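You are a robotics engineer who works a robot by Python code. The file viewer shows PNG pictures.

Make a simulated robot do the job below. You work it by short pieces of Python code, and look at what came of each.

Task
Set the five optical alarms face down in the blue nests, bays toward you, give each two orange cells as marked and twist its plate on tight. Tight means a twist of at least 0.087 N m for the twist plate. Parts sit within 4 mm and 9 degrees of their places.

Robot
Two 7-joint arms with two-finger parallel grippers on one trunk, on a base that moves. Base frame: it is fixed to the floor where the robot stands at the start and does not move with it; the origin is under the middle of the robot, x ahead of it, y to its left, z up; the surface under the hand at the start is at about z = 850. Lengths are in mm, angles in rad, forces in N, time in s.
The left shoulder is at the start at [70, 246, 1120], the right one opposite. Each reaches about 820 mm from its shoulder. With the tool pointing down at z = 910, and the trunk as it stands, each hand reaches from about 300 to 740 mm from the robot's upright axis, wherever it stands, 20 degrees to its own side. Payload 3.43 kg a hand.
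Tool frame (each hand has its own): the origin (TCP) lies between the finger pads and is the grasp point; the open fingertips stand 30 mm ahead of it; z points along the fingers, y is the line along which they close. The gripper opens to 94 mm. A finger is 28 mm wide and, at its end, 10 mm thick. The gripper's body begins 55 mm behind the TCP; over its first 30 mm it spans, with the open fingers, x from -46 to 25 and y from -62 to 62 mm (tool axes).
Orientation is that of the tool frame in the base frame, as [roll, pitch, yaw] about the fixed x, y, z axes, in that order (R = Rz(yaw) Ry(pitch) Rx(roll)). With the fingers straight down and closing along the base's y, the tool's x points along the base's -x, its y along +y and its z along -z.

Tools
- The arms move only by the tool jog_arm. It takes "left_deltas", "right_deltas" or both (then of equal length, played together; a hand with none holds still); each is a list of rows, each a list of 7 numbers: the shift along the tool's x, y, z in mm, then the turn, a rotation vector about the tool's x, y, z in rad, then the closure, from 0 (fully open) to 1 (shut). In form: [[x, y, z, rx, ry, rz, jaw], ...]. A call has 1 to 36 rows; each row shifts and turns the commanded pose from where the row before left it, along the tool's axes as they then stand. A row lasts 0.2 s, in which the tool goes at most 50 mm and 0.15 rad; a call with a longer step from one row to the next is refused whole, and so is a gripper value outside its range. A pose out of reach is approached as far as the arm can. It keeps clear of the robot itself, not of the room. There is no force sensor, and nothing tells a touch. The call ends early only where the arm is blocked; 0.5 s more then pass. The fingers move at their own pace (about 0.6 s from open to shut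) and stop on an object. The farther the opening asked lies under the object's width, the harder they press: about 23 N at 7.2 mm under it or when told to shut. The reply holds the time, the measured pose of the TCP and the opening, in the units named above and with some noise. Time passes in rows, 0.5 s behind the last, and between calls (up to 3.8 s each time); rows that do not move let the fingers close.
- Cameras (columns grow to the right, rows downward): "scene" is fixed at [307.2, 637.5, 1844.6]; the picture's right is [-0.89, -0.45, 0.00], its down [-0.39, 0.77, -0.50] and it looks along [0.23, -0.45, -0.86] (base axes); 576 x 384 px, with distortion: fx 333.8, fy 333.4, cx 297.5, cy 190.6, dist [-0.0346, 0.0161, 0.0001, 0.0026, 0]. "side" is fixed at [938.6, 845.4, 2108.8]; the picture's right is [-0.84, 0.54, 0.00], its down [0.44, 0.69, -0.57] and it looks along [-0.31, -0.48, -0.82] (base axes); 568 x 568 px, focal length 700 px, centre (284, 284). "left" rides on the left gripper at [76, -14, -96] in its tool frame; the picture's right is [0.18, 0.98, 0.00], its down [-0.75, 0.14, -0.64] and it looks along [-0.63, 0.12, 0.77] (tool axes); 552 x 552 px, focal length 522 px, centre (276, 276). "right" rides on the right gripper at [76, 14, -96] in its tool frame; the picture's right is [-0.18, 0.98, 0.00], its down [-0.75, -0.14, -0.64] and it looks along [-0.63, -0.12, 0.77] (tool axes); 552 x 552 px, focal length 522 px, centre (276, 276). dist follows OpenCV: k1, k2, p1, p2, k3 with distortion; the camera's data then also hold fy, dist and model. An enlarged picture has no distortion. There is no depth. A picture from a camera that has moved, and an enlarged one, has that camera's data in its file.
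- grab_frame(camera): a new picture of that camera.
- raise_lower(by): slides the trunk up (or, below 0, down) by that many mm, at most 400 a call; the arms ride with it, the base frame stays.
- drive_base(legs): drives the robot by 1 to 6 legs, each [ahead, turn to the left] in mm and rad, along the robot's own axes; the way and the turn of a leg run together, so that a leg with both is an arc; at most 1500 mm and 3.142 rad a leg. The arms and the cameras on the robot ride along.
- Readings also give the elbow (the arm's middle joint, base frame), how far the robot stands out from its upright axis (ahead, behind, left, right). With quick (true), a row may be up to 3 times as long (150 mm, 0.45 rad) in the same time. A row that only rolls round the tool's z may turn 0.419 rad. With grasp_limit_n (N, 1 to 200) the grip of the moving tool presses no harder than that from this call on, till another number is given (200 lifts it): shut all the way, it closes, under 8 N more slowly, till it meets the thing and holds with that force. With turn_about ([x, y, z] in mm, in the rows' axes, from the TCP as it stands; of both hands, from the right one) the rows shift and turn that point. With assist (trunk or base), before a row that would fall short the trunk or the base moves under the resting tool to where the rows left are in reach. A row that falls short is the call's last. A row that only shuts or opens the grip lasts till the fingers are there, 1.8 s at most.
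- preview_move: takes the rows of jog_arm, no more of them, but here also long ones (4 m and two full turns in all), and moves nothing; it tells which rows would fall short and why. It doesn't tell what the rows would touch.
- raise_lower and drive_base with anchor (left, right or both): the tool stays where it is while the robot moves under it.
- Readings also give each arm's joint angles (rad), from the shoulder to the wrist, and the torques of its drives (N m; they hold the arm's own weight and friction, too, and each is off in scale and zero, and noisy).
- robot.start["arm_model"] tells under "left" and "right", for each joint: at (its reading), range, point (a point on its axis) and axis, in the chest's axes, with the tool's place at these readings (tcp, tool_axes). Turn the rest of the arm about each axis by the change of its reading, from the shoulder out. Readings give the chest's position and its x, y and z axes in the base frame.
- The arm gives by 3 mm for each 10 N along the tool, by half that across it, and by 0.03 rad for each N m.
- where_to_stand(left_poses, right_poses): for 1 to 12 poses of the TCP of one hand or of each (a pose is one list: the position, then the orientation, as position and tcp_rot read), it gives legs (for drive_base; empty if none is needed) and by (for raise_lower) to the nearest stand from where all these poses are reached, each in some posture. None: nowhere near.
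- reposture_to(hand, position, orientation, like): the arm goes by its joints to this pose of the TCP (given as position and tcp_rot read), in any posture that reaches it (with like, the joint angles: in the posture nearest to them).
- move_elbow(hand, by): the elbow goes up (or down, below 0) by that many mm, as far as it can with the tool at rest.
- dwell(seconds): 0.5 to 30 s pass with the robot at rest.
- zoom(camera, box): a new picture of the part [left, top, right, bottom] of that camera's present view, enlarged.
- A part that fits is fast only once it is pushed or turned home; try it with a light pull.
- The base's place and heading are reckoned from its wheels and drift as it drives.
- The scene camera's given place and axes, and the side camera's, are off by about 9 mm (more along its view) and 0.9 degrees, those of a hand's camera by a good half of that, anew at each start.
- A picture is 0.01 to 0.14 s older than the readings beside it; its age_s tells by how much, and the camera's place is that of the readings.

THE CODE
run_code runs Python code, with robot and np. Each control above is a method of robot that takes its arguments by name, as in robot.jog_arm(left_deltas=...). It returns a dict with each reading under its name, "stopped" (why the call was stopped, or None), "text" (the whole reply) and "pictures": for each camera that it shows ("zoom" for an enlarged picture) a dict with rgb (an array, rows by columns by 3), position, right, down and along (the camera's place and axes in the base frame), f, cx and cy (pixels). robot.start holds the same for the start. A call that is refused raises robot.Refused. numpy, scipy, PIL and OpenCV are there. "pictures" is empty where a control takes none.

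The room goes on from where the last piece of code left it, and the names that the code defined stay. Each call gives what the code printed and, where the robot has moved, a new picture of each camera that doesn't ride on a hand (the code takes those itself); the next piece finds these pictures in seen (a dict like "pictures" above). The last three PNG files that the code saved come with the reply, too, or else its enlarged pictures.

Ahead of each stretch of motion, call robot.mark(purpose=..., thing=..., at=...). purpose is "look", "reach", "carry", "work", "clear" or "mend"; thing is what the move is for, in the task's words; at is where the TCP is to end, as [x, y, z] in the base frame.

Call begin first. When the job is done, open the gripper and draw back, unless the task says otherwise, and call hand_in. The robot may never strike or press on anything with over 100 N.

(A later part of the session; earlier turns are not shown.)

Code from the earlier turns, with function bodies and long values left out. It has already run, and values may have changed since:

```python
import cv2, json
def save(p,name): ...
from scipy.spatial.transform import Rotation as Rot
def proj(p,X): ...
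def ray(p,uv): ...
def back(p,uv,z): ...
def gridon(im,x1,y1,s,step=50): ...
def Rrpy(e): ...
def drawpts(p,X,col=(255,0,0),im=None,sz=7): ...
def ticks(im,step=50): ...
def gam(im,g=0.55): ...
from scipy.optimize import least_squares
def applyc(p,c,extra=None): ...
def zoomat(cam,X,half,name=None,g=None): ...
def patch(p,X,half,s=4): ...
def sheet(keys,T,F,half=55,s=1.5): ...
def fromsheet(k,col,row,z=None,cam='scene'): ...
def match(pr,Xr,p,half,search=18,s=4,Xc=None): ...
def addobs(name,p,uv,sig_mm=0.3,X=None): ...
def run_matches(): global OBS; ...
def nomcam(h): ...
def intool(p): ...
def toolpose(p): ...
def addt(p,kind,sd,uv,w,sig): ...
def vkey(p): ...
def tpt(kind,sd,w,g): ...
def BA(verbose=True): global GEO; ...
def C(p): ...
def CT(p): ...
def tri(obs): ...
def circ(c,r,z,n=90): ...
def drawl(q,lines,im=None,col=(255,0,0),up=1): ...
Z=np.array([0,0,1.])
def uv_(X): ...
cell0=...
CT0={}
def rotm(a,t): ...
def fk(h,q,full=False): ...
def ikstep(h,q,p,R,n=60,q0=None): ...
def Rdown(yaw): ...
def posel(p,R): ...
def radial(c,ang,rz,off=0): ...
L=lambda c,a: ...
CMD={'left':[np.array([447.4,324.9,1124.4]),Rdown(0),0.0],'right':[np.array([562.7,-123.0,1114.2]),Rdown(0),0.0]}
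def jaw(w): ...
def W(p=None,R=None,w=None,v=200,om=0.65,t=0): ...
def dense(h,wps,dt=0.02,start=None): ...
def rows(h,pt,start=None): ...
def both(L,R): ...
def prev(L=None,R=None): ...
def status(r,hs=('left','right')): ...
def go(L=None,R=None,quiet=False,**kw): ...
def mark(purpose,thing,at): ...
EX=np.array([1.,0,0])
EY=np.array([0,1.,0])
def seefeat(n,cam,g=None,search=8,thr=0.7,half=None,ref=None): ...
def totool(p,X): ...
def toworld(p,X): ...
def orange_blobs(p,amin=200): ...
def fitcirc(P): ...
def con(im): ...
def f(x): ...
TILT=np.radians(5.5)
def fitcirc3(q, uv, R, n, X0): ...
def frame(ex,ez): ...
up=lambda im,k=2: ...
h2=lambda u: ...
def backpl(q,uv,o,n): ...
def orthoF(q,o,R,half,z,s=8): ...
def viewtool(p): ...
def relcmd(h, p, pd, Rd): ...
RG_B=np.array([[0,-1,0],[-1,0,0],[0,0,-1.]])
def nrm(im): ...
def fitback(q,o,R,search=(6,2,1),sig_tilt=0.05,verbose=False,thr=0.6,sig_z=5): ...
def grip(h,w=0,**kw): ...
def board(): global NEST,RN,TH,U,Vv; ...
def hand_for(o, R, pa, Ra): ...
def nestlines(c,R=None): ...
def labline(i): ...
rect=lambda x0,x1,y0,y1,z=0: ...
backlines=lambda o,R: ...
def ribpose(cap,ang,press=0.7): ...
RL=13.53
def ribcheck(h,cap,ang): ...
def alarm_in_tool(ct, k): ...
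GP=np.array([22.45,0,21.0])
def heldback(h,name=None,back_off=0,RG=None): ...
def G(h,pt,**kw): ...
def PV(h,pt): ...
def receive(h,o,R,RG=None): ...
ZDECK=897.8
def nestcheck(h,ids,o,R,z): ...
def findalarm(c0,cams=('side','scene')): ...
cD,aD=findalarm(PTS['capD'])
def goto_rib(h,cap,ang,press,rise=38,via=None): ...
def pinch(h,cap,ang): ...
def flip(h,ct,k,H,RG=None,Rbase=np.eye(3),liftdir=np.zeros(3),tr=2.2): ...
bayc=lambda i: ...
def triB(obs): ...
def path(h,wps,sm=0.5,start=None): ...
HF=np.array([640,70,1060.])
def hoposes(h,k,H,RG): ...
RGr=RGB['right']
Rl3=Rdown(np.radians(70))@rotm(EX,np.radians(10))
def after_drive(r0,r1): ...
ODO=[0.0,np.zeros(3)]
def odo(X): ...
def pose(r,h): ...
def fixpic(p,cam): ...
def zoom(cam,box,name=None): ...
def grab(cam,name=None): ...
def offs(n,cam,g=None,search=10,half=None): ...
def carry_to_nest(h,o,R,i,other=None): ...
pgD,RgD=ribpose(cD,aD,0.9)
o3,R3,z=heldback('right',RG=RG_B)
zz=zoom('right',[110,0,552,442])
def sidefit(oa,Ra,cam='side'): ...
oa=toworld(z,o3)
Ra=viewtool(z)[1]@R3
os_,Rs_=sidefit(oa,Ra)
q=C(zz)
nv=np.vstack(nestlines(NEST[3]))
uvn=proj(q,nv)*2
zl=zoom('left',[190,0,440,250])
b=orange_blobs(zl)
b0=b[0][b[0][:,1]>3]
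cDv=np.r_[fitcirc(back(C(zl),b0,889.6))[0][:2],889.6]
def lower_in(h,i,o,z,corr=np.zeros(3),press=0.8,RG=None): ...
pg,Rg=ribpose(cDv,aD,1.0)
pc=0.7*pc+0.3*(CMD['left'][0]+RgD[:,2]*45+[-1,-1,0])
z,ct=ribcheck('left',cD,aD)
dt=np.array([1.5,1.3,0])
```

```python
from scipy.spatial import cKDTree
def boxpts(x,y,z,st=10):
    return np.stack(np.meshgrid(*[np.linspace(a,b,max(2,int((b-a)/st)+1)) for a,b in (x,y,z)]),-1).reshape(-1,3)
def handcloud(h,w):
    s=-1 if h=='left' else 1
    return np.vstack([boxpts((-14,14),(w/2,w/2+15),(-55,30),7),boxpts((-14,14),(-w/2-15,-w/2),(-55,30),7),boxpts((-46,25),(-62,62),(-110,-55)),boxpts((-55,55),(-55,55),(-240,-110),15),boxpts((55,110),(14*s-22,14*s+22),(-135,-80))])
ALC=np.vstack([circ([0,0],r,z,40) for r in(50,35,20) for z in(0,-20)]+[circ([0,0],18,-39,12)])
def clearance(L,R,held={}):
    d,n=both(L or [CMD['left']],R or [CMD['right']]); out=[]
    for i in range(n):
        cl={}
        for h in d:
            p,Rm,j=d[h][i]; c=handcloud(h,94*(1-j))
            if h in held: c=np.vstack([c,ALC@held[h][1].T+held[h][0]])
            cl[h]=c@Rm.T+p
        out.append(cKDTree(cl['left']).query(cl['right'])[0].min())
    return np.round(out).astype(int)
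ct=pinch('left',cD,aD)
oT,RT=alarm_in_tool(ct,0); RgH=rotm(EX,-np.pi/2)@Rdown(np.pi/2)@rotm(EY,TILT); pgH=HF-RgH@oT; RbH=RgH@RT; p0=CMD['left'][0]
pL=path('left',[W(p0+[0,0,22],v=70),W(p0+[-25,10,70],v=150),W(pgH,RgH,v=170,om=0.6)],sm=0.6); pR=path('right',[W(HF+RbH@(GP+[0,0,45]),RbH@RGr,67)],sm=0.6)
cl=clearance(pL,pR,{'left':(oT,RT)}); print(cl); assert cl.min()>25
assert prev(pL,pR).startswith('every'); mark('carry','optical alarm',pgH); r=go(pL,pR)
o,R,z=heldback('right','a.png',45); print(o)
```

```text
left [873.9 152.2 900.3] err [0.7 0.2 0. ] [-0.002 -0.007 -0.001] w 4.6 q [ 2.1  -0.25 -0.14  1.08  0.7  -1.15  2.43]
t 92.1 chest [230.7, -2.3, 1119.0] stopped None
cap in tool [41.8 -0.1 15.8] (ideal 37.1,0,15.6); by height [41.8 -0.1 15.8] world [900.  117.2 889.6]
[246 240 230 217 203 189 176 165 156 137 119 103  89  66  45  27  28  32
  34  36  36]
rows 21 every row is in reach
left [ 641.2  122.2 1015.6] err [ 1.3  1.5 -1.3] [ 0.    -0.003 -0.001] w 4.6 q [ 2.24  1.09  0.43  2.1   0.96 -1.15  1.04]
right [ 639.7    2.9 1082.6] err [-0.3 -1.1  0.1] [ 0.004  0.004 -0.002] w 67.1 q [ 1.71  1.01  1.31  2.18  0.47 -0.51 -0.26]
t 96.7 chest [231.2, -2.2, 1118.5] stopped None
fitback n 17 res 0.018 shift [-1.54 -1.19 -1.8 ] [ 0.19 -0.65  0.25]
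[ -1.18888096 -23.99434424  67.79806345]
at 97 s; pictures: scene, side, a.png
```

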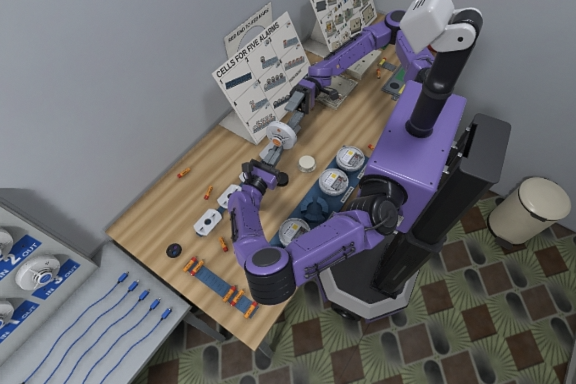

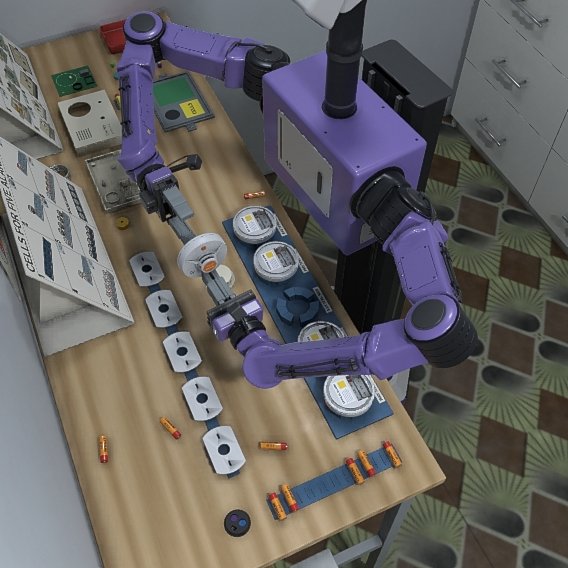

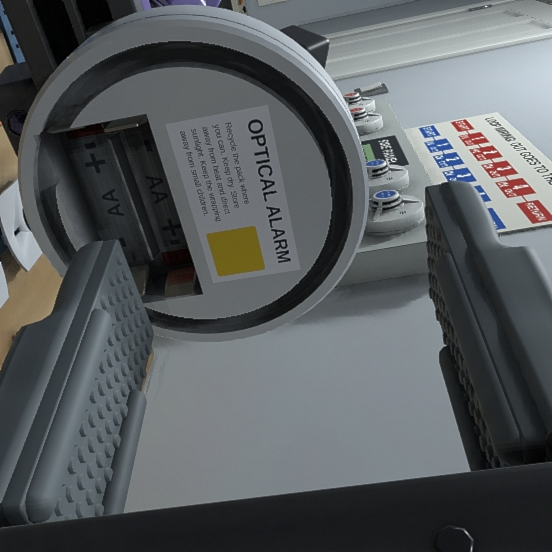

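```python
o2,R2,z=receive('right',o,R); print(o2)
pL=path('left',[W(CMD['left'][0]+[15,45,0],v=160),W([800,350,985],Rl3,v=190,om=0.7)],sm=0.6)
pn,Rn=hand_for(o2,R2,np.r_[NEST[3][:2],ZDECK],RN); p0,R0,_=CMD['right']
pR=path('right',[W(p0-20*R0[:,2],v=100),W(pn+[0,0,75],Rn,v=180,om=0.65),W(pn+[0,0,27],v=120)],sm=0.6)
cl=clearance(pL,pR,{'right':(o2,R2)}); print(cl); assert cl.min()>25
assert prev(pL,pR).startswith('every'); mark('carry','optical alarm',pn); r=go(pL,pR); print(r['left_elbow'],r['right_elbow'])
o3,R3,z=heldback('right'); print(o3,'alarm now',toworld(z,o3),NEST[3])
zz=nestcheck('right',[3],o3,R3,z)
```

```text
rows 5 every row is in reach
right [ 642.3   49.7 1081.3] err [ 1.1 -0.5  1. ] [0.006 0.005 0.002] w 67.1 q [ 1.62  0.86  1.39  2.12  0.5  -0.4  -0.36]
t 98.0 chest [231.3, -1.9, 1118.5] stopped None
fitback n 17 res 0.012 shift [1.38 0.42 0.62] [-0.44  0.13  0.12]
grip point error [-1.42 -0.62 -0.57]
right [ 642.6   49.6 1081.7] err [ 1.4 -0.6  1.4] [0.006 0.005 0.002] w 53.1 q [ 1.62  0.86  1.39  2.12  0.5  -0.41 -0.36]
t 98.9 chest [231.2, -2.1, 1118.5] stopped None
left [ 641.1  169.4 1010.2] err [ 1.2 -1.1 -1.9] [-0.005 -0.004  0.001] w 21.8 q [ 2.33  1.2   0.31  2.05  0.86 -1.28  1.17]
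t 100.8 chest [231.3, -2.1, 1118.5] stopped None
fitback n 17 res 0.016 shift [0.84 0.54 0.61] [-0.42  0.15  0.15]
[  0.54209889 -21.61004316  20.38552879]
[ 43  61  82  98 106 114 125 139 155 173 187 189 193 198 196 193 191 182
 172 167 167 168 169]
rows 23 every row is in reach
left [801.2 351.2 983.1] err [ 1.2  1.2 -1.9] [-0.002 -0.     0.004] w 21.8 q [ 2.57  0.34 -0.04  1.58  0.03 -0.96  1.38]
right [502.4 166.1 947.5] err [0.7 0.9 2.3] [0.003 0.005 0.001] w 53.1 q [ 2.02 -0.23  1.38  1.7   1.57  1.46 -0.04]
t 105.7 chest [231.2, -2.0, 1118.8] stopped None
[473.8, 339.8, 1332.0] [553.9, -154.8, 1236.0]
fitback n 17 res 0.022 shift [0.82 0.59 0.44] [-0.47 -0.08  0.13]
[  0.58919651 -21.62765605  20.56006863] alarm now [480.26037851 169.47020305 927.04324526] [480.4368366  168.78425589 876.28893862]
at 106 s; pictures: scene, side, a.png, side.png, scene.png
```

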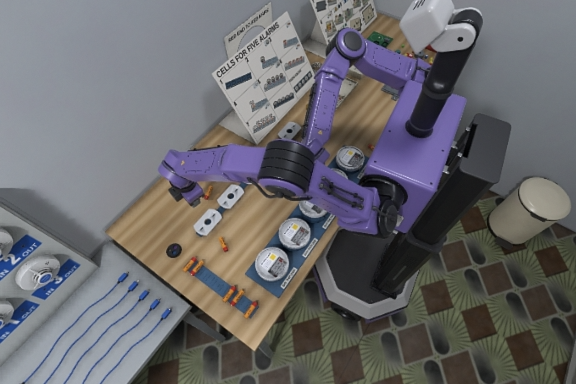

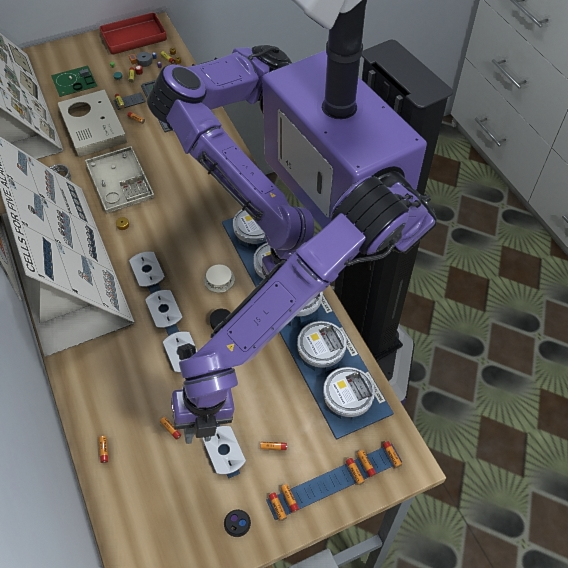

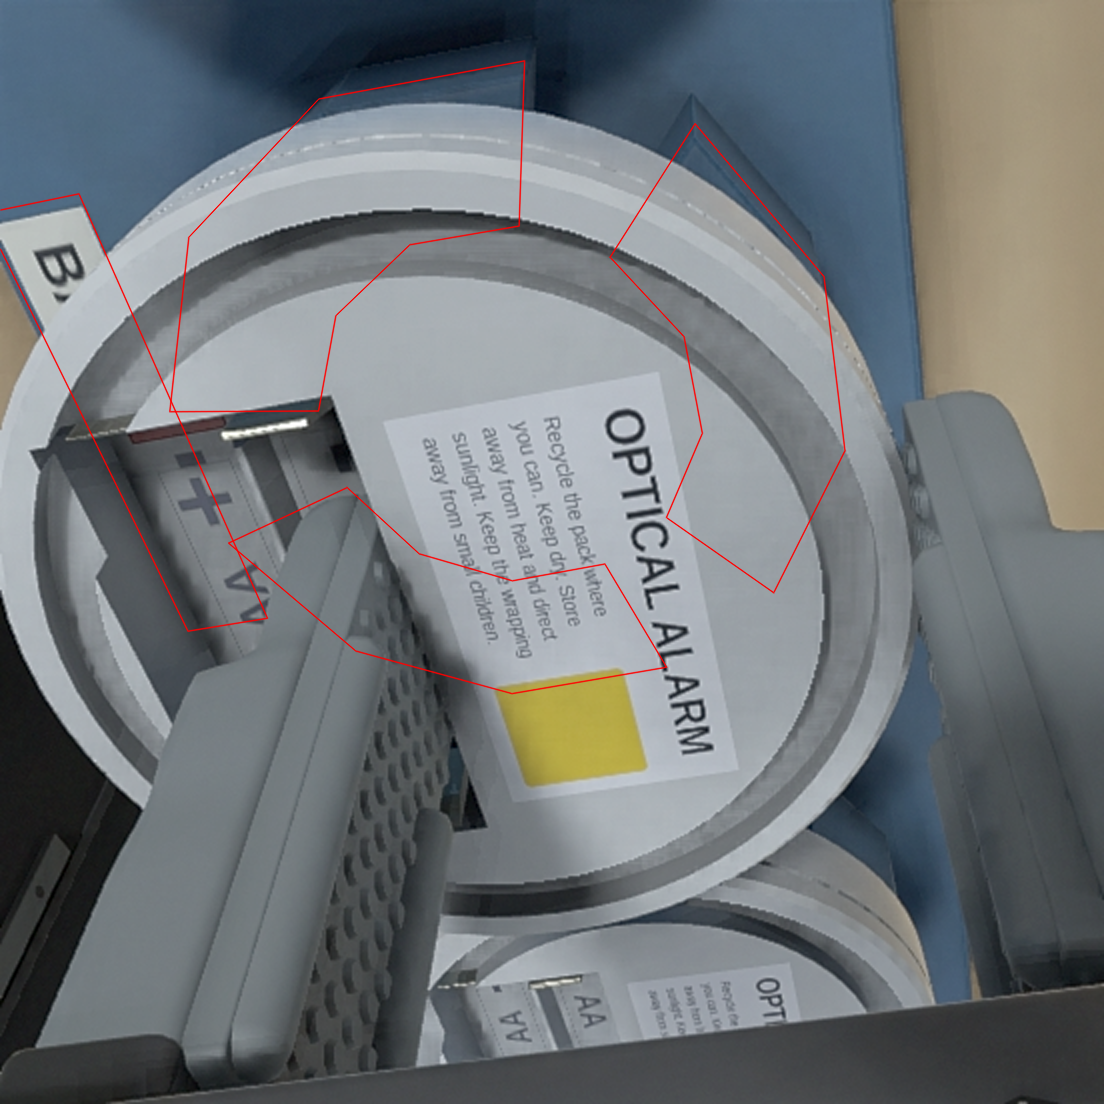

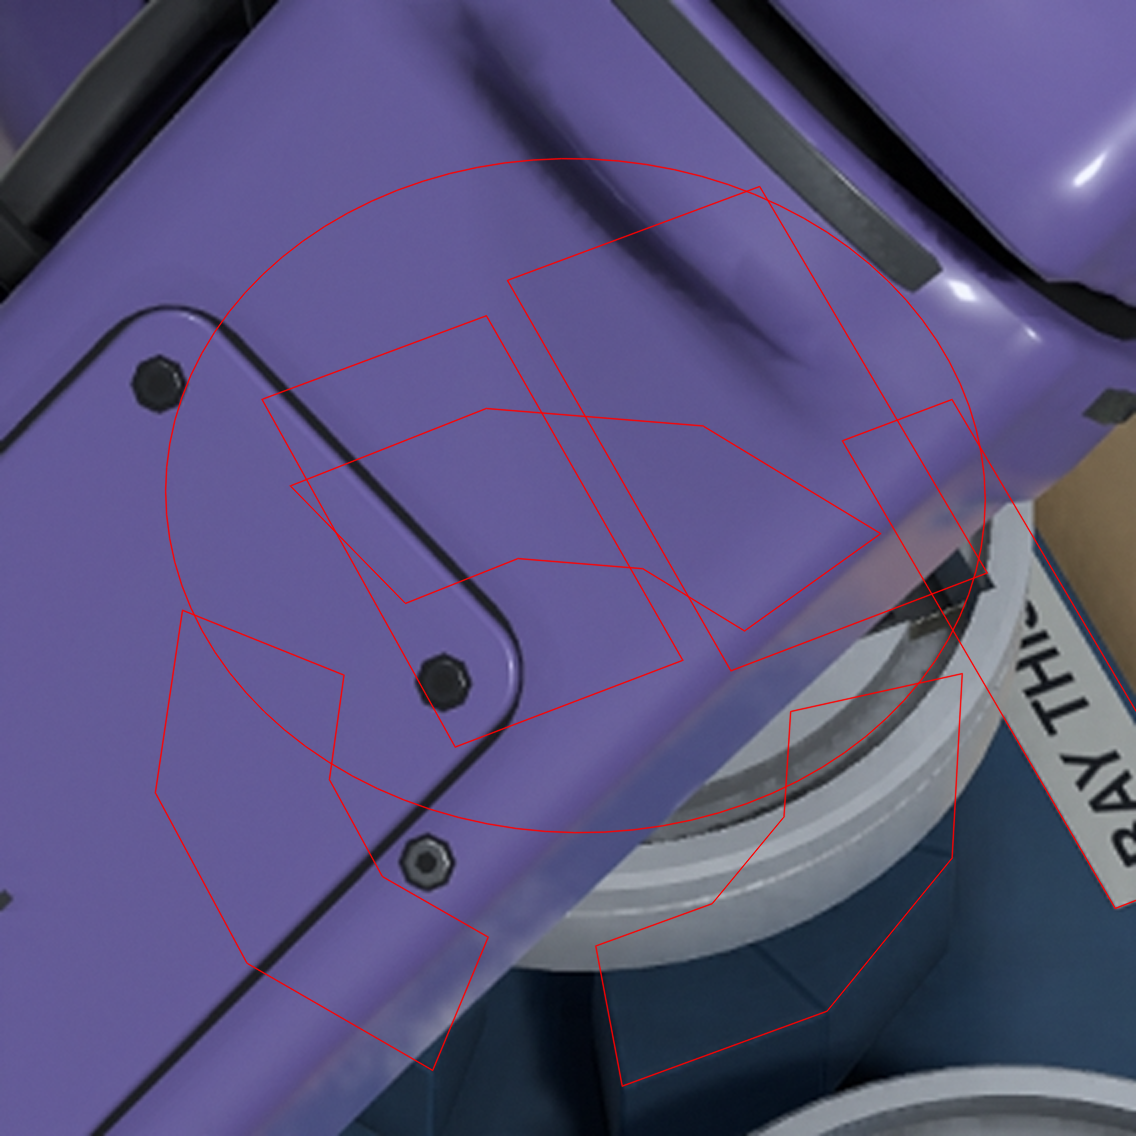

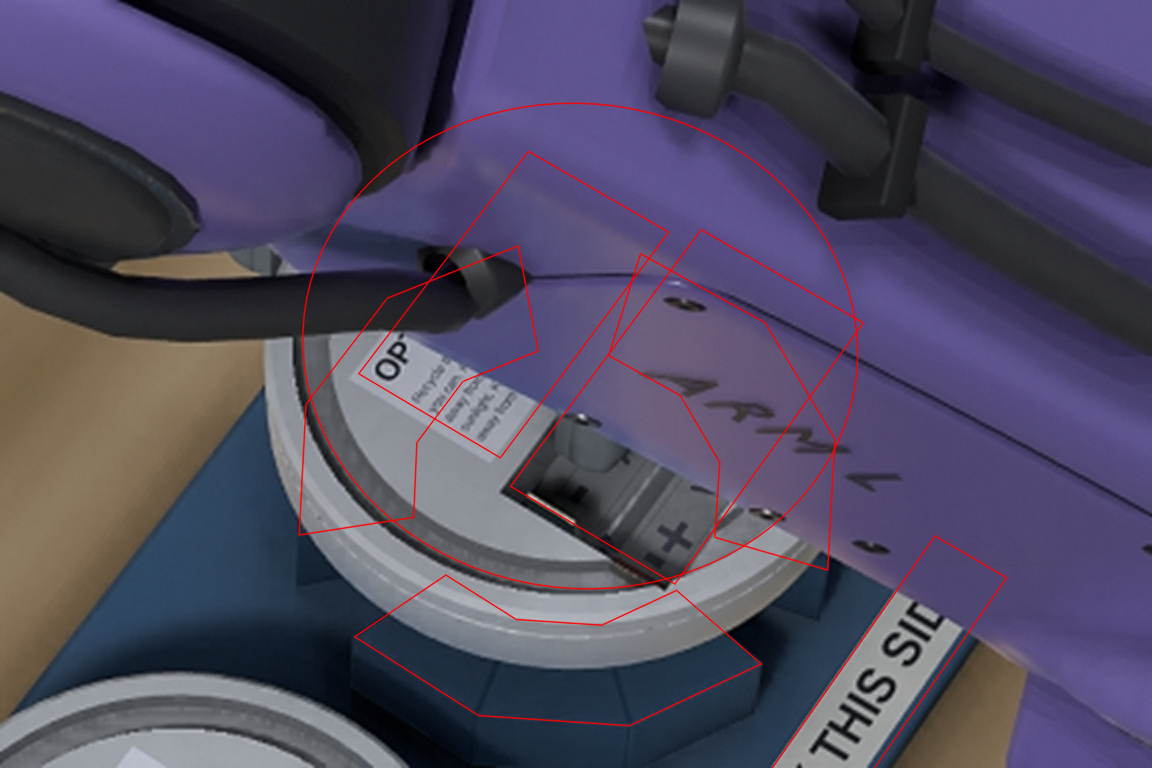

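```python
lower_in('right',3,o3,z,corr=np.array([0.3,1.4,-0.6]),press=0.8)
zc=zoomat('side',np.array([959,241,858.]),40,'a.png'); zc2=zoomat('scene',np.array([959,241,858.]),40,'b.png'); grab('left','c.png')
```

```text
right [501.1 164.3 917.6] err [-0.5  1.1  1.8] [ 0.003  0.003 -0.002] w 53.1 q [ 1.97 -0.24  1.33  1.71  1.53  1.4   0.  ]
t 107.0 chest [231.3, -2.0, 1118.8] stopped None
fitback n 17 res 0.02 shift [0.82 0.59 0.43] [-0.44 -0.13  0.14]
seated [-0.4  1.5 -0.1] slip [-0.    0.    0.01]
right [501.3 164.5 917.4] err [-0.3  1.3  1.6] [ 0.003  0.003 -0.002] w 65.9 q [ 1.97 -0.24  1.33  1.71  1.53  1.4   0.  ]
t 107.6 chest [231.2, -1.9, 1118.8] stopped None
fitback n 17 res 0.027 shift [0.57 0.42 0.47] [-0.5  -0.42  0.14]
after [-0.16 -0.26 -0.04] [480.  170.4 897.5] [ 0.09 -0.36 -0.03]
at 108 s; pictures: scene, side, a.png, b.png, c.png
```

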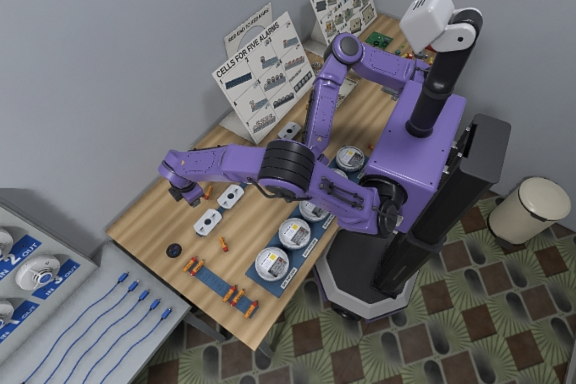

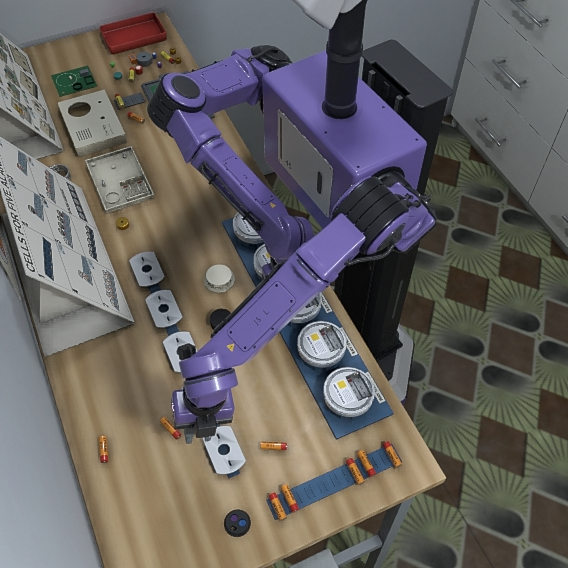

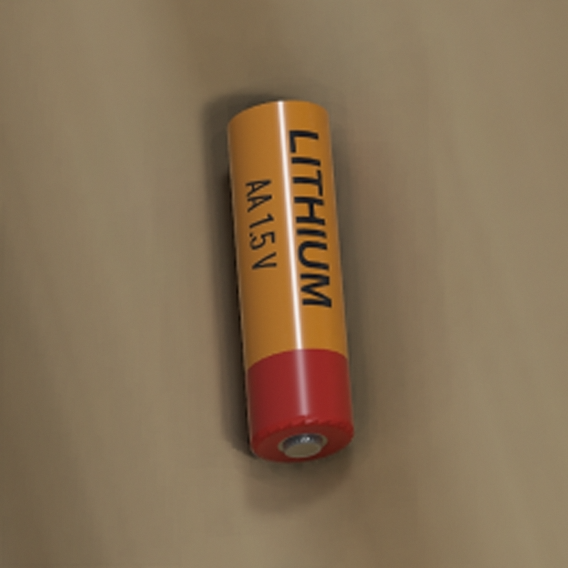

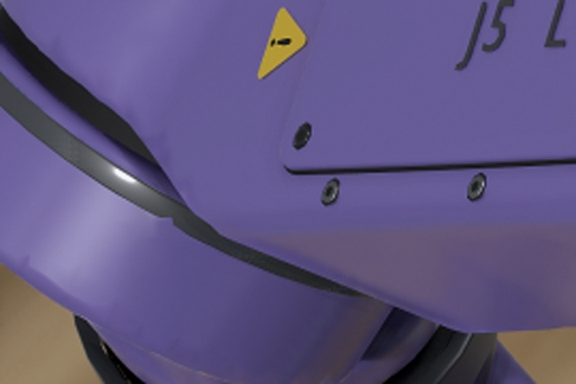

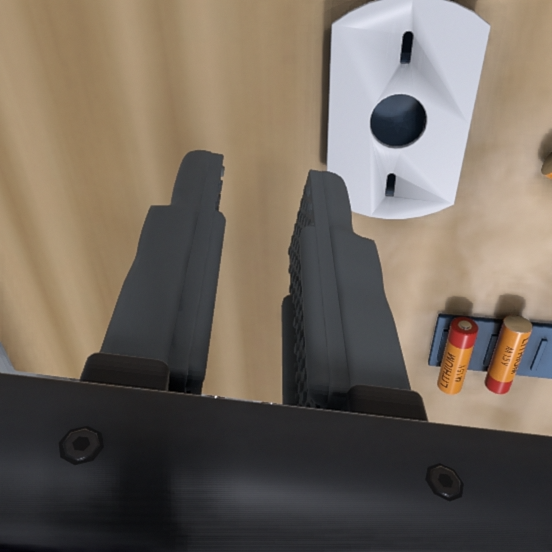

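```python
CELL=dict(r=7.1,m=-25.25,p=24.05,b=14.0)  # minus end, shoulder at plus end, start of red band (along the axis from the centre)
def cellpts(p):
    im=cv2.GaussianBlur(np.ascontiguousarray(p['rgb']),(0,0),1.0).astype(np.float32)+2
    Rr,Gg,Bb=im[...,0],im[...,1],im[...,2]
    f=(Rr-Bb)/(Rr+Gg+Bb); m=((f>0.27)&(Rr>55)).astype(np.uint8)
    red=((Gg/Rr<0.45)&(Bb/Gg>0.68)&(m>0)).astype(np.uint8); org=((m>0)&(red==0)).astype(np.uint8)
    return m,red,org,f,Gg/Rr*1.0,im
def cellcurves(q,c,d,G_=None):
    G_=G_ or CELL; v=c-q['position']; e1=np.cross(d,v); e1/=np.linalg.norm(e1); e2=np.cross(e1,d)  # e2 points away from the camera
    dist=v@e2; r=G_['r']; ph=np.arcsin(r/dist); out=[]
    for s in(-1,1):
        n=s*e1*np.cos(ph)-e2*np.sin(ph)
        for t in np.linspace(G_['m']+2,G_['p']-2,22): out.append((t,n,n,'sil'))
    for a in np.linspace(-1.15,1.15,13):
        n=e1*np.sin(a)-e2*np.cos(a)
        out.append((G_['b'],n,d,'band')); out.append((G_['m'],n,-d,'end'))
        if (c+d*G_['p']-q['position'])@d>0: out.append((G_['p'],n,d,'end+'))
    return out
def fitcell(qs,c,d,sig_z=0.05,sig_pitch=0.002,free=False,name=None,up_=None,sig_lat=None,verbose=True,ses=(3,1.5,0.8,0.6)):
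    qs=qs if isinstance(qs,list) else [qs]; up_=Z if up_ is None else up_
    c0=np.array(c,float); d0=np.array(d,float)/np.linalg.norm(d); l0=np.cross(up_,d0); l0/=np.linalg.norm(l0); u0=np.cross(d0,l0); B=np.stack([d0,l0,u0],1)
    chans=[]
    for q in qs:
        k=q['f']/np.linalg.norm(c0-q['position']); im=cv2.GaussianBlur(np.ascontiguousarray(q['rgb']).astype(np.float32),(0,0),max(0.6,0.08*k))+4
        chans.append(((im[...,0]-im[...,2])/255,im[...,1]/im[...,0],(im[...,0]-im[...,2])/im.sum(2),k))
    x=np.zeros(9)
    def mk(x):
        G_=dict(CELL); G_['r']+=x[5]; G_['m']-=x[6]; G_['p']+=x[6]; G_['b']+=x[7]
        Rm=B@Rot.from_rotvec([0,x[4],x[3]]).as_matrix(); return c0+B@x[:3],Rm,G_
    for se in ses:
        c,Rm,G_=mk(x); d=Rm[:,0]; data=[]
        for qi,(q,(f1,f2,f3,k)) in enumerate(zip(qs,chans)):
            for t,n,o_,kind in cellcurves(q,c,d,G_):
                X=c+d*t+n*G_['r']; tang=d if kind=='sil' else np.cross(d,n)
                u=proj(q,X); tv=proj(q,X+0.1*tang)-u; nv=np.array([-tv[1],tv[0]])/np.linalg.norm(tv)
                if nv@(proj(q,X+0.1*o_)-u)<0: nv=-nv
                ts=np.arange(-se*k,se*k+.01,0.5); P=(u+ts[:,None]*nv-0.5).astype(np.float32)
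                if P.min()<1 or P[:,0].max()>f1.shape[1]-2 or P[:,1].max()>f1.shape[0]-2: continue
                sm=lambda f:cv2.remap(f,P[None,:,0],P[None,:,1],cv2.INTER_LINEAR)[0]
                g=-np.gradient(sm(f2 if kind=='band' else f1))*2*k; i=int(np.argmax(g))
                if i in(0,len(g)-1) or g[i]<0.15: continue
                ii=max(0,i-int(1.0*k)); 
                if sm(f3)[ii]<0.2: continue
                dt=0.25*(g[i-1]-g[i+1])/(g[i-1]-2*g[i]+g[i+1]-1e-9)
                data.append((qi,kind,t-(G_['m'] if kind=='end' else G_['p'] if kind=='end+' else G_['b'] if kind=='band' else 0),Rm.T@n,u+(ts[i]+dt)*nv,nv,k))
        def res(x):
            c,Rm,G_=mk(x); r=[]
            for qi,kind,t,n,u,nv,k in data:
                tt=t+(G_['m'] if kind=='end' else G_['p']-0.25 if kind=='end+' else G_['b'] if kind=='band' else 0)
                r.append((proj(qs[qi],c+Rm@(np.array([tt,0,0])+n*G_['r']))-u)@nv/k/0.1)
            return np.array(r)
        sc=se*2
        def ff(x):
            e=res(x); return np.r_[np.sign(e)*sc*np.sqrt(np.log1p((e/sc)**2)),x[2]/sig_z,x[4]/sig_pitch,x[5:9]/(1 if free else 1e-4),x[1]/(sig_lat or 50),x[0]/50]
        x=least_squares(ff,x,x_scale=[1,1,1,.02,.02,1,1,1,1]).x
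    c,Rm,G_=mk(x); e=res(x)*0.1; kinds=[dd[1] for dd in data]
    if verbose: print('cell',np.round(c,2),'dir',np.round(Rm[:,0],3),'yaw',np.round(np.degrees(np.arctan2(Rm[1,0],Rm[0,0])),1),'n',{k:int(sum((np.array(kinds)==k)&(np.abs(e)<0.25))) for k in set(kinds)},'res',np.round(np.median(np.abs(e)),2),{k:round(v,2) for k,v in G_.items()} if free else '')
    if name:
        ims=[]
        for q in qs:
            im=np.ascontiguousarray(q['rgb']).copy(); im=drawpts(q,[c+Rm[:,0]*t+n*G_['r'] for t,n,_,_ in cellcurves(q,c,Rm[:,0],G_)],(0,255,0),im,3); ims.append(np.pad(im,((0,568-im.shape[0]),(0,0),(0,0))))
        save(np.hstack(ims),name)
    return c,Rm[:,0]
dirv=lambda a:np.array([np.cos(np.radians(a)),np.sin(np.radians(a)),0])
ang0={'r1':-97.4,'r2':82.6,'r3':-97.4,'r4':82.6,'r5':-97.4,'l1':143,'l2':104,'l3':70,'q1':-13,'q2':-62}
for k in ('l1','l2'): fitcell([C(CT0[k,c]) for c in('side','scene','left')],np.array(cell0[k],float)+[0,0,1],dirv(ang0[k]),sig_z=3,free=True,name=k+'.png')
fitcell([C(CT0['r5',c]) for c in('side','scene','left')],np.array(cell0['r5'],float)+[0,2,1],dirv(ang0['r5']),sig_z=3,free=True,name='r5.png')
```

```text
cell [683.31 403.28 857.47] dir [-0.82   0.572  0.001] yaw 145.1 n {'band': 38, 'sil': 129, 'end': 38} res 0.06 {'r': np.float64(6.98), 'm': np.float64(-24.51), 'p': np.float64(23.31), 'b': np.float64(13.24)}
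cell [832.11 269.06 857.23] dir [-0.207  0.978 -0.   ] yaw 101.9 n {'band': 26, 'sil': 101, 'end': 26} res 0.06 {'r': np.float64(6.95), 'm': np.float64(-24.5), 'p': np.float64(23.3), 'b': np.float64(13.23)}
cell [737.87 504.66 861.71] dir [-0.129 -0.992 -0.002] yaw -97.4 n {'band': 35, 'sil': 71, 'end+': 25, 'end': 34} res 0.06 {'r': np.float64(6.93), 'm': np.float64(-24.92), 'p': np.float64(23.72), 'b': np.float64(12.8)}
at 108 s; pictures: l1.png, l2.png, r5.png
```

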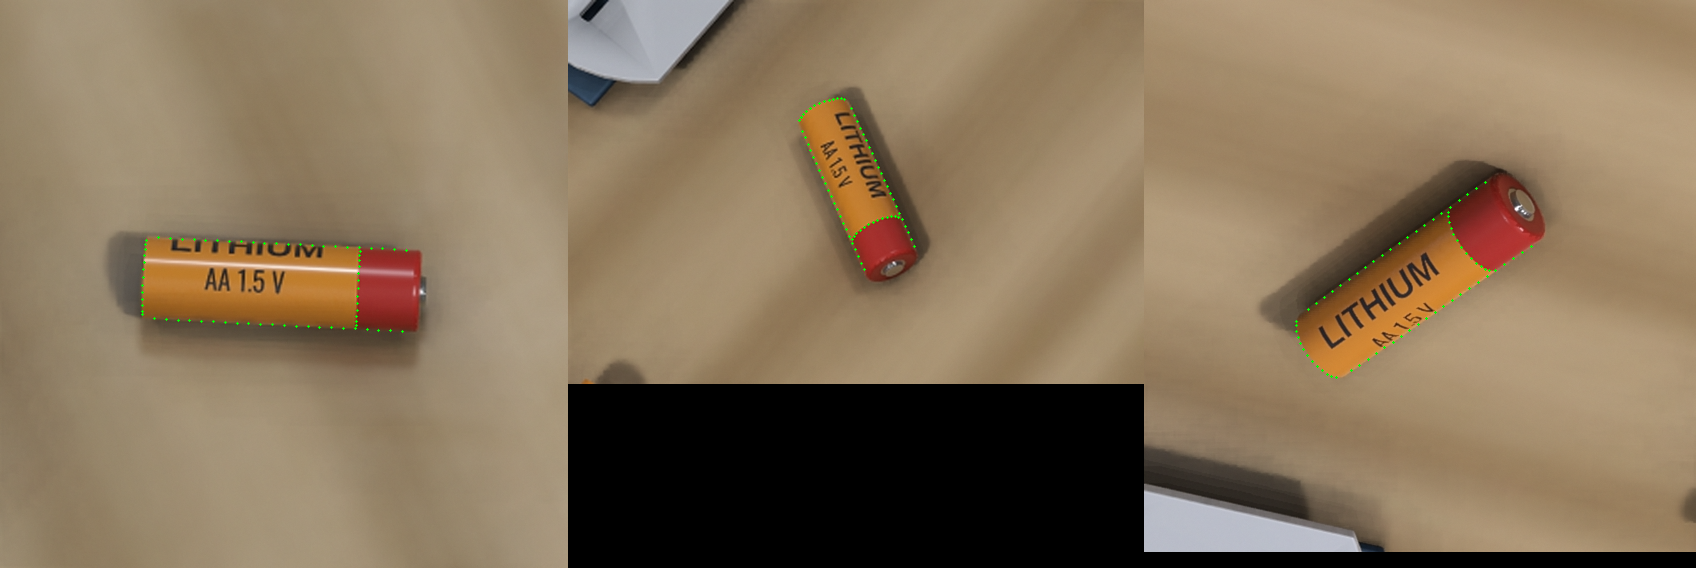

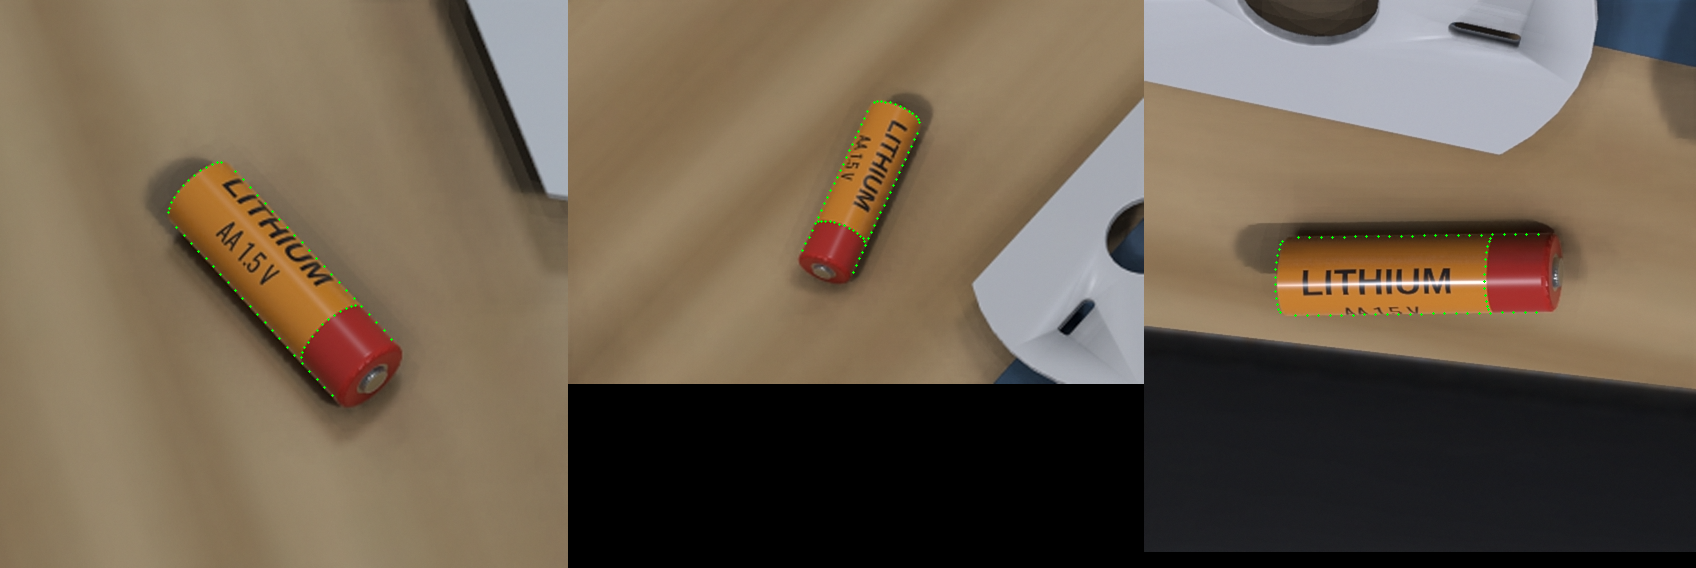

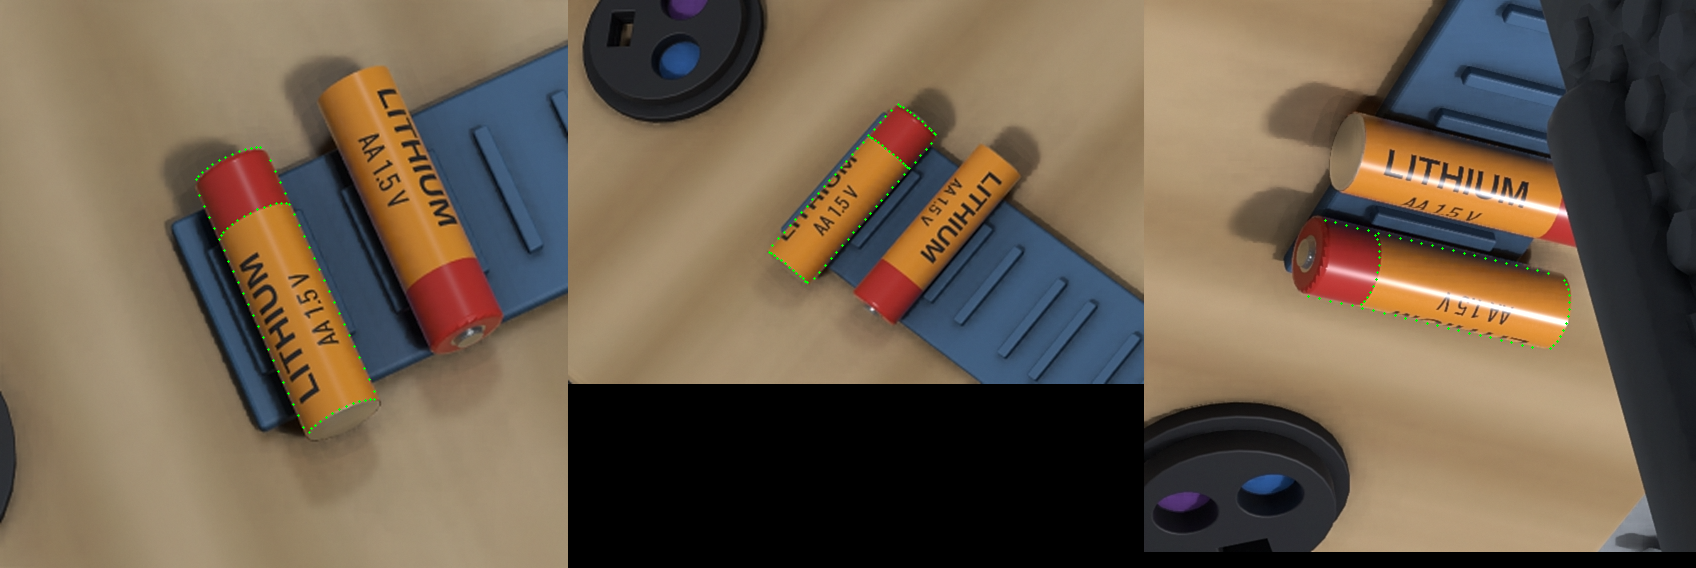

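```python
CELL.update(r=6.97,m=-24.95,p=23.75,b=12.8); ZT=857.35; ZR=861.7
CP={}
for k in cell0:
    cams=['side'] if k=='q1' else ['side','scene']; print(k,end=' ')
    CP[k]=fitcell([C(CT0[k,c]) for c in cams],np.r_[cell0[k][:2],ZR if k[0]=='r' else ZT],dirv(ang0[k]),sig_z=0.3)
DEPTH=2.8
def cellgrip(c,d,sgn=1,tilt=0):
    R=Rdown(np.arctan2(sgn*d[1],sgn*d[0]))@rotm(EX,np.radians(tilt)); return c-R[:,2]*(30-DEPTH),R
pc,Rc=cellgrip(*CP['l3'],tilt=9); pq,Rq=cellgrip(*CP['q2'])
pL=path('left',[W(t=0.7),W(pc-Rc[:,2]*55,Rc,26,v=170),W(pc-Rc[:,2]*24,v=100)],sm=0.5)
p0=CMD['right'][0]
pR=path('right',[W(p0+[0,0,48],v=110),W(p0+[15,-60,52],v=220),W(pq+[110,0,70],Rq,26,v=240)],sm=0.5)
print(clearance(pL,pR))
assert prev(pL,pR).startswith('every'); mark('reach','orange cell',pc); r=go(pL,pR)
z=zoom('left',[110,0,460,350]); cv,dv=fitcell(C(z),*CP['l3'],sig_z=0.5,name='a.png')
```

```text
r1 cell [506.05 534.92 861.58] dir [-0.13  -0.992 -0.001] yaw -97.5 n {'band': 25, 'sil': 65, 'end+': 22, 'end': 16} res 0.07 
r2 cell [557.21 525.06 861.9 ] dir [ 0.13   0.991 -0.   ] yaw 82.5 n {'band': 25, 'end': 26, 'sil': 62} res 0.07 
r3 cell [583.34 524.85 861.74] dir [-0.131 -0.991 -0.002] yaw -97.5 n {'band': 26, 'sil': 68, 'end+': 25, 'end': 25} res 0.07 
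r4 cell [711.71 504.89 861.82] dir [0.13  0.992 0.002] yaw 82.6 n {'band': 25, 'end': 26, 'sil': 55} res 0.04 
r5 cell [737.87 504.62 861.58] dir [-0.129 -0.992 -0.002] yaw -97.4 n {'band': 26, 'sil': 64, 'end+': 22, 'end': 26} res 0.04 
l1 cell [682.97 403.53 857.6 ] dir [-0.82   0.573  0.   ] yaw 145.1 n {'band': 25, 'sil': 85, 'end': 25} res 0.04 
l2 cell [832.02 269.53 857.35] dir [-0.207  0.978  0.   ] yaw 101.9 n {'band': 26, 'sil': 85, 'end': 26} res 0.04 
l3 cell [958.32 241.46 857.5 ] dir [0.333 0.943 0.   ] yaw 70.6 n {'band': 26, 'sil': 67, 'end': 25} res 0.03 
q1 cell [ 392.94 -162.06  857.35] dir [ 0.945 -0.328  0.   ] yaw -19.1 n {'band': 12, 'sil': 21, 'end': 11} res 0.04 
q2 cell [ 517.56 -560.49  857.37] dir [ 0.403 -0.915 -0.003] yaw -66.2 n {'band': 22, 'sil': 55, 'end+': 10, 'end': 23} res 0.09 
[173 171 170 173 187 209 239 271 303 333 359 385 413 443 476 511 547 585
 622 645 654]
rows 21 every row is in reach
left [953.3 244.6 907.7] err [ 2.5  0.5 -0.4] [-0.003 -0.006  0.001] w 25.4 q [ 1.78  0.06  0.17  0.46  0.26 -1.38  1.63]
right [ 624.9 -560.8  954.9] err [-2.7 -0.3  0.3] [ 0.011  0.003 -0.005] w 26.4 q [ 2.43  1.76  0.89  1.73  0.68  2.21 -2.75]
t 112.3 chest [231.2, -2.5, 1118.5] stopped None
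cell [959.84 241.71 856.62] dir [ 0.333  0.943 -0.004] yaw 70.6 n {'band': 11, 'end': 13, 'sil': 41, 'end+': 9} res 0.07
at 112 s; pictures: scene, side, a.png
```

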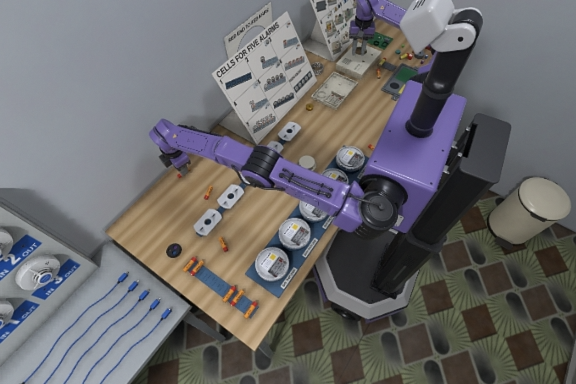

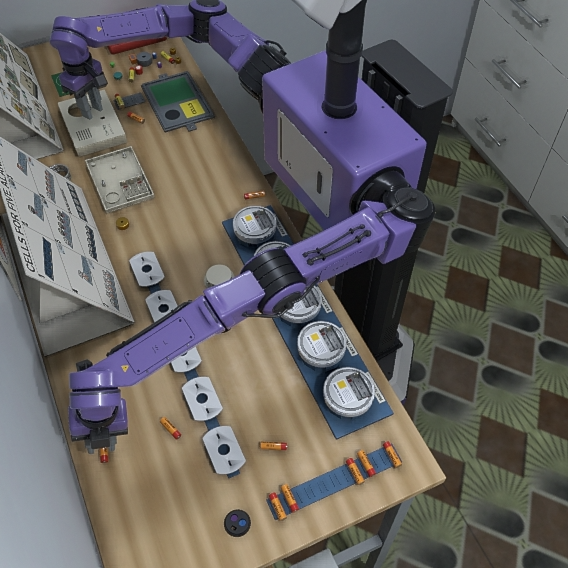

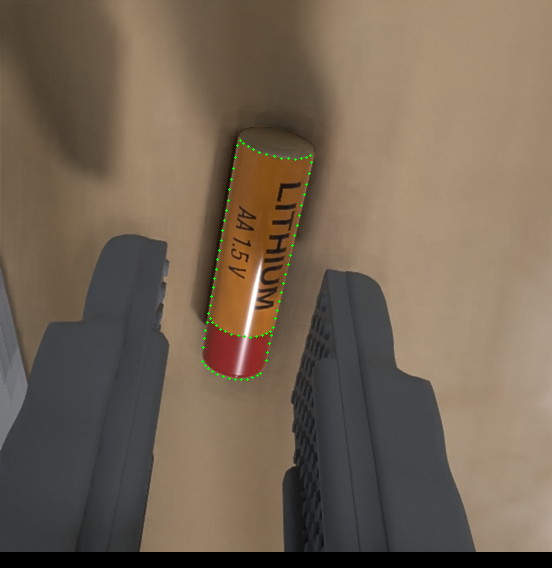

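```python
print(r['right_elbow'],r['stands out'])
pd,Rd=cellgrip(cv,dv,tilt=9); pc,Rc=relcmd('left',z,pd,Rd); print(pc)
r=go(path('left',[W(pc,Rc,v=55)],sm=0.3))
def heldcell(h,sgn,name=None,back_off=0,**kw):
    z=zoom(h,[150,0,450,300] if h=='left' else [100,0,400,300])
    c,d=fitcell(CT(z),[0,0,30-DEPTH+back_off],[-sgn,0,0],sig_z=1.5,sig_pitch=0.03,up_=-Z,name=name,**kw); return c,d,z
c,d,z=heldcell('left',1,'a.png')
assert abs(c[2]-27.2)<1.2 and abs(c[1])<3
r=grip('left'); c,d,z=heldcell('left',1,'b.png')
```

```text
[296.3, -537.7, 1084.6] [764.0, 272.0, 314.0, 622.0]
[951.54412014 243.11011198 883.67328802]
left [952.7 242.9 883.7] err [ 1.2 -0.2  0. ] [ 0.004 -0.006  0.002] w 25.4 q [ 1.71  0.05  0.17  0.4   0.26 -1.37  1.63]
t 113.5 chest [231.2, -2.4, 1118.5] stopped None
cell [ 1.31 -1.03 25.81] dir [-0.999  0.004  0.037] yaw 179.8 n {'band': 11, 'sil': 40, 'end+': 12, 'end': 11} res 0.03 
Traceback (most recent call last):
  File "code73", line 9, in <module>
    assert abs(c[2]-27.2)<1.2 and abs(c[1])<3
           ^^^^^^^^^^^^^^^^^^^^^^^^^^^^^^^^^^
AssertionError
at 113 s; pictures: scene, side, a.png
```

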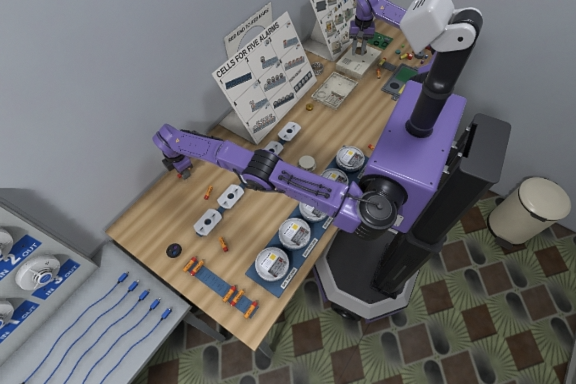

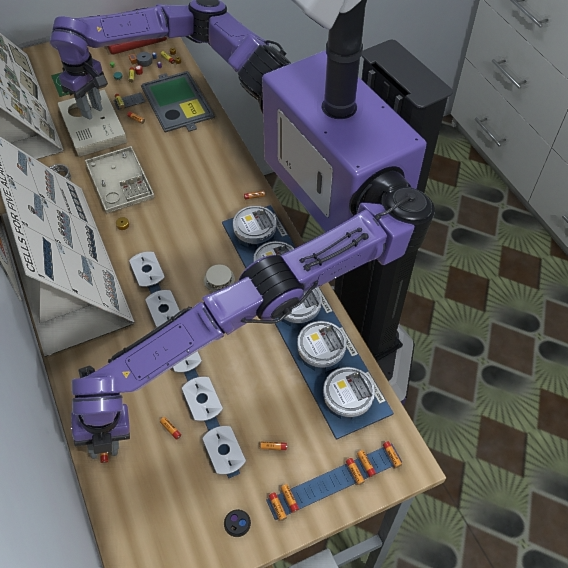

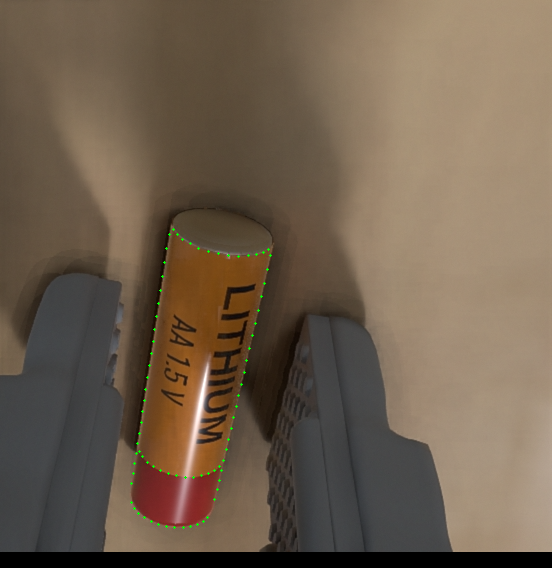

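```python
zo=z
print(totool(zo,CP['l3'][0]))
c,d=fitcell(CT(zo),[0.5,-1,26.4],[-1,0,0],sig_z=0.02,sig_pitch=0.001,up_=-Z,free=True)
c,d=fitcell(CT(zo),[0.5,-1,26.4],[-1,0,0],sig_z=2,sig_pitch=0.001,up_=-Z)
r=grip('left')
z=zoom('left',[150,0,450,300]); c,d=fitcell(CT(z),[0.5,0,26.4],[-1,0,0],sig_z=2,sig_pitch=0.001,up_=-Z,name='a.png')
```

```text
[-0.34538944  0.35842733 26.6907451 ]
cell [ 0.92 -1.   26.4 ] dir [-1.  0.  0.] yaw 180.0 n {'band': 11, 'end': 13, 'sil': 40, 'end+': 11} res 0.02 {'r': np.float64(7.01), 'm': np.float64(-24.43), 'p': np.float64(23.23), 'b': np.float64(12.73)}
cell [-0.42 -0.83 28.15] dir [-1.     0.002  0.001] yaw 179.9 n {'band': 11, 'end': 13, 'sil': 40, 'end+': 12} res 0.13 
left [952.9 242.8 883.5] err [ 1.4 -0.3 -0.2] [ 0.004 -0.006  0.002] w 12.8 q [ 1.7   0.05  0.17  0.4   0.26 -1.38  1.63]
t 114.0 chest [231.3, -2.4, 1118.5] stopped None
cell [-0.47  0.09 28.04] dir [-1.     0.002  0.   ] yaw 179.9 n {'band': 7, 'end': 13, 'sil': 27, 'end+': 8} res 0.06
at 114 s; pictures: scene, side, a.png
```

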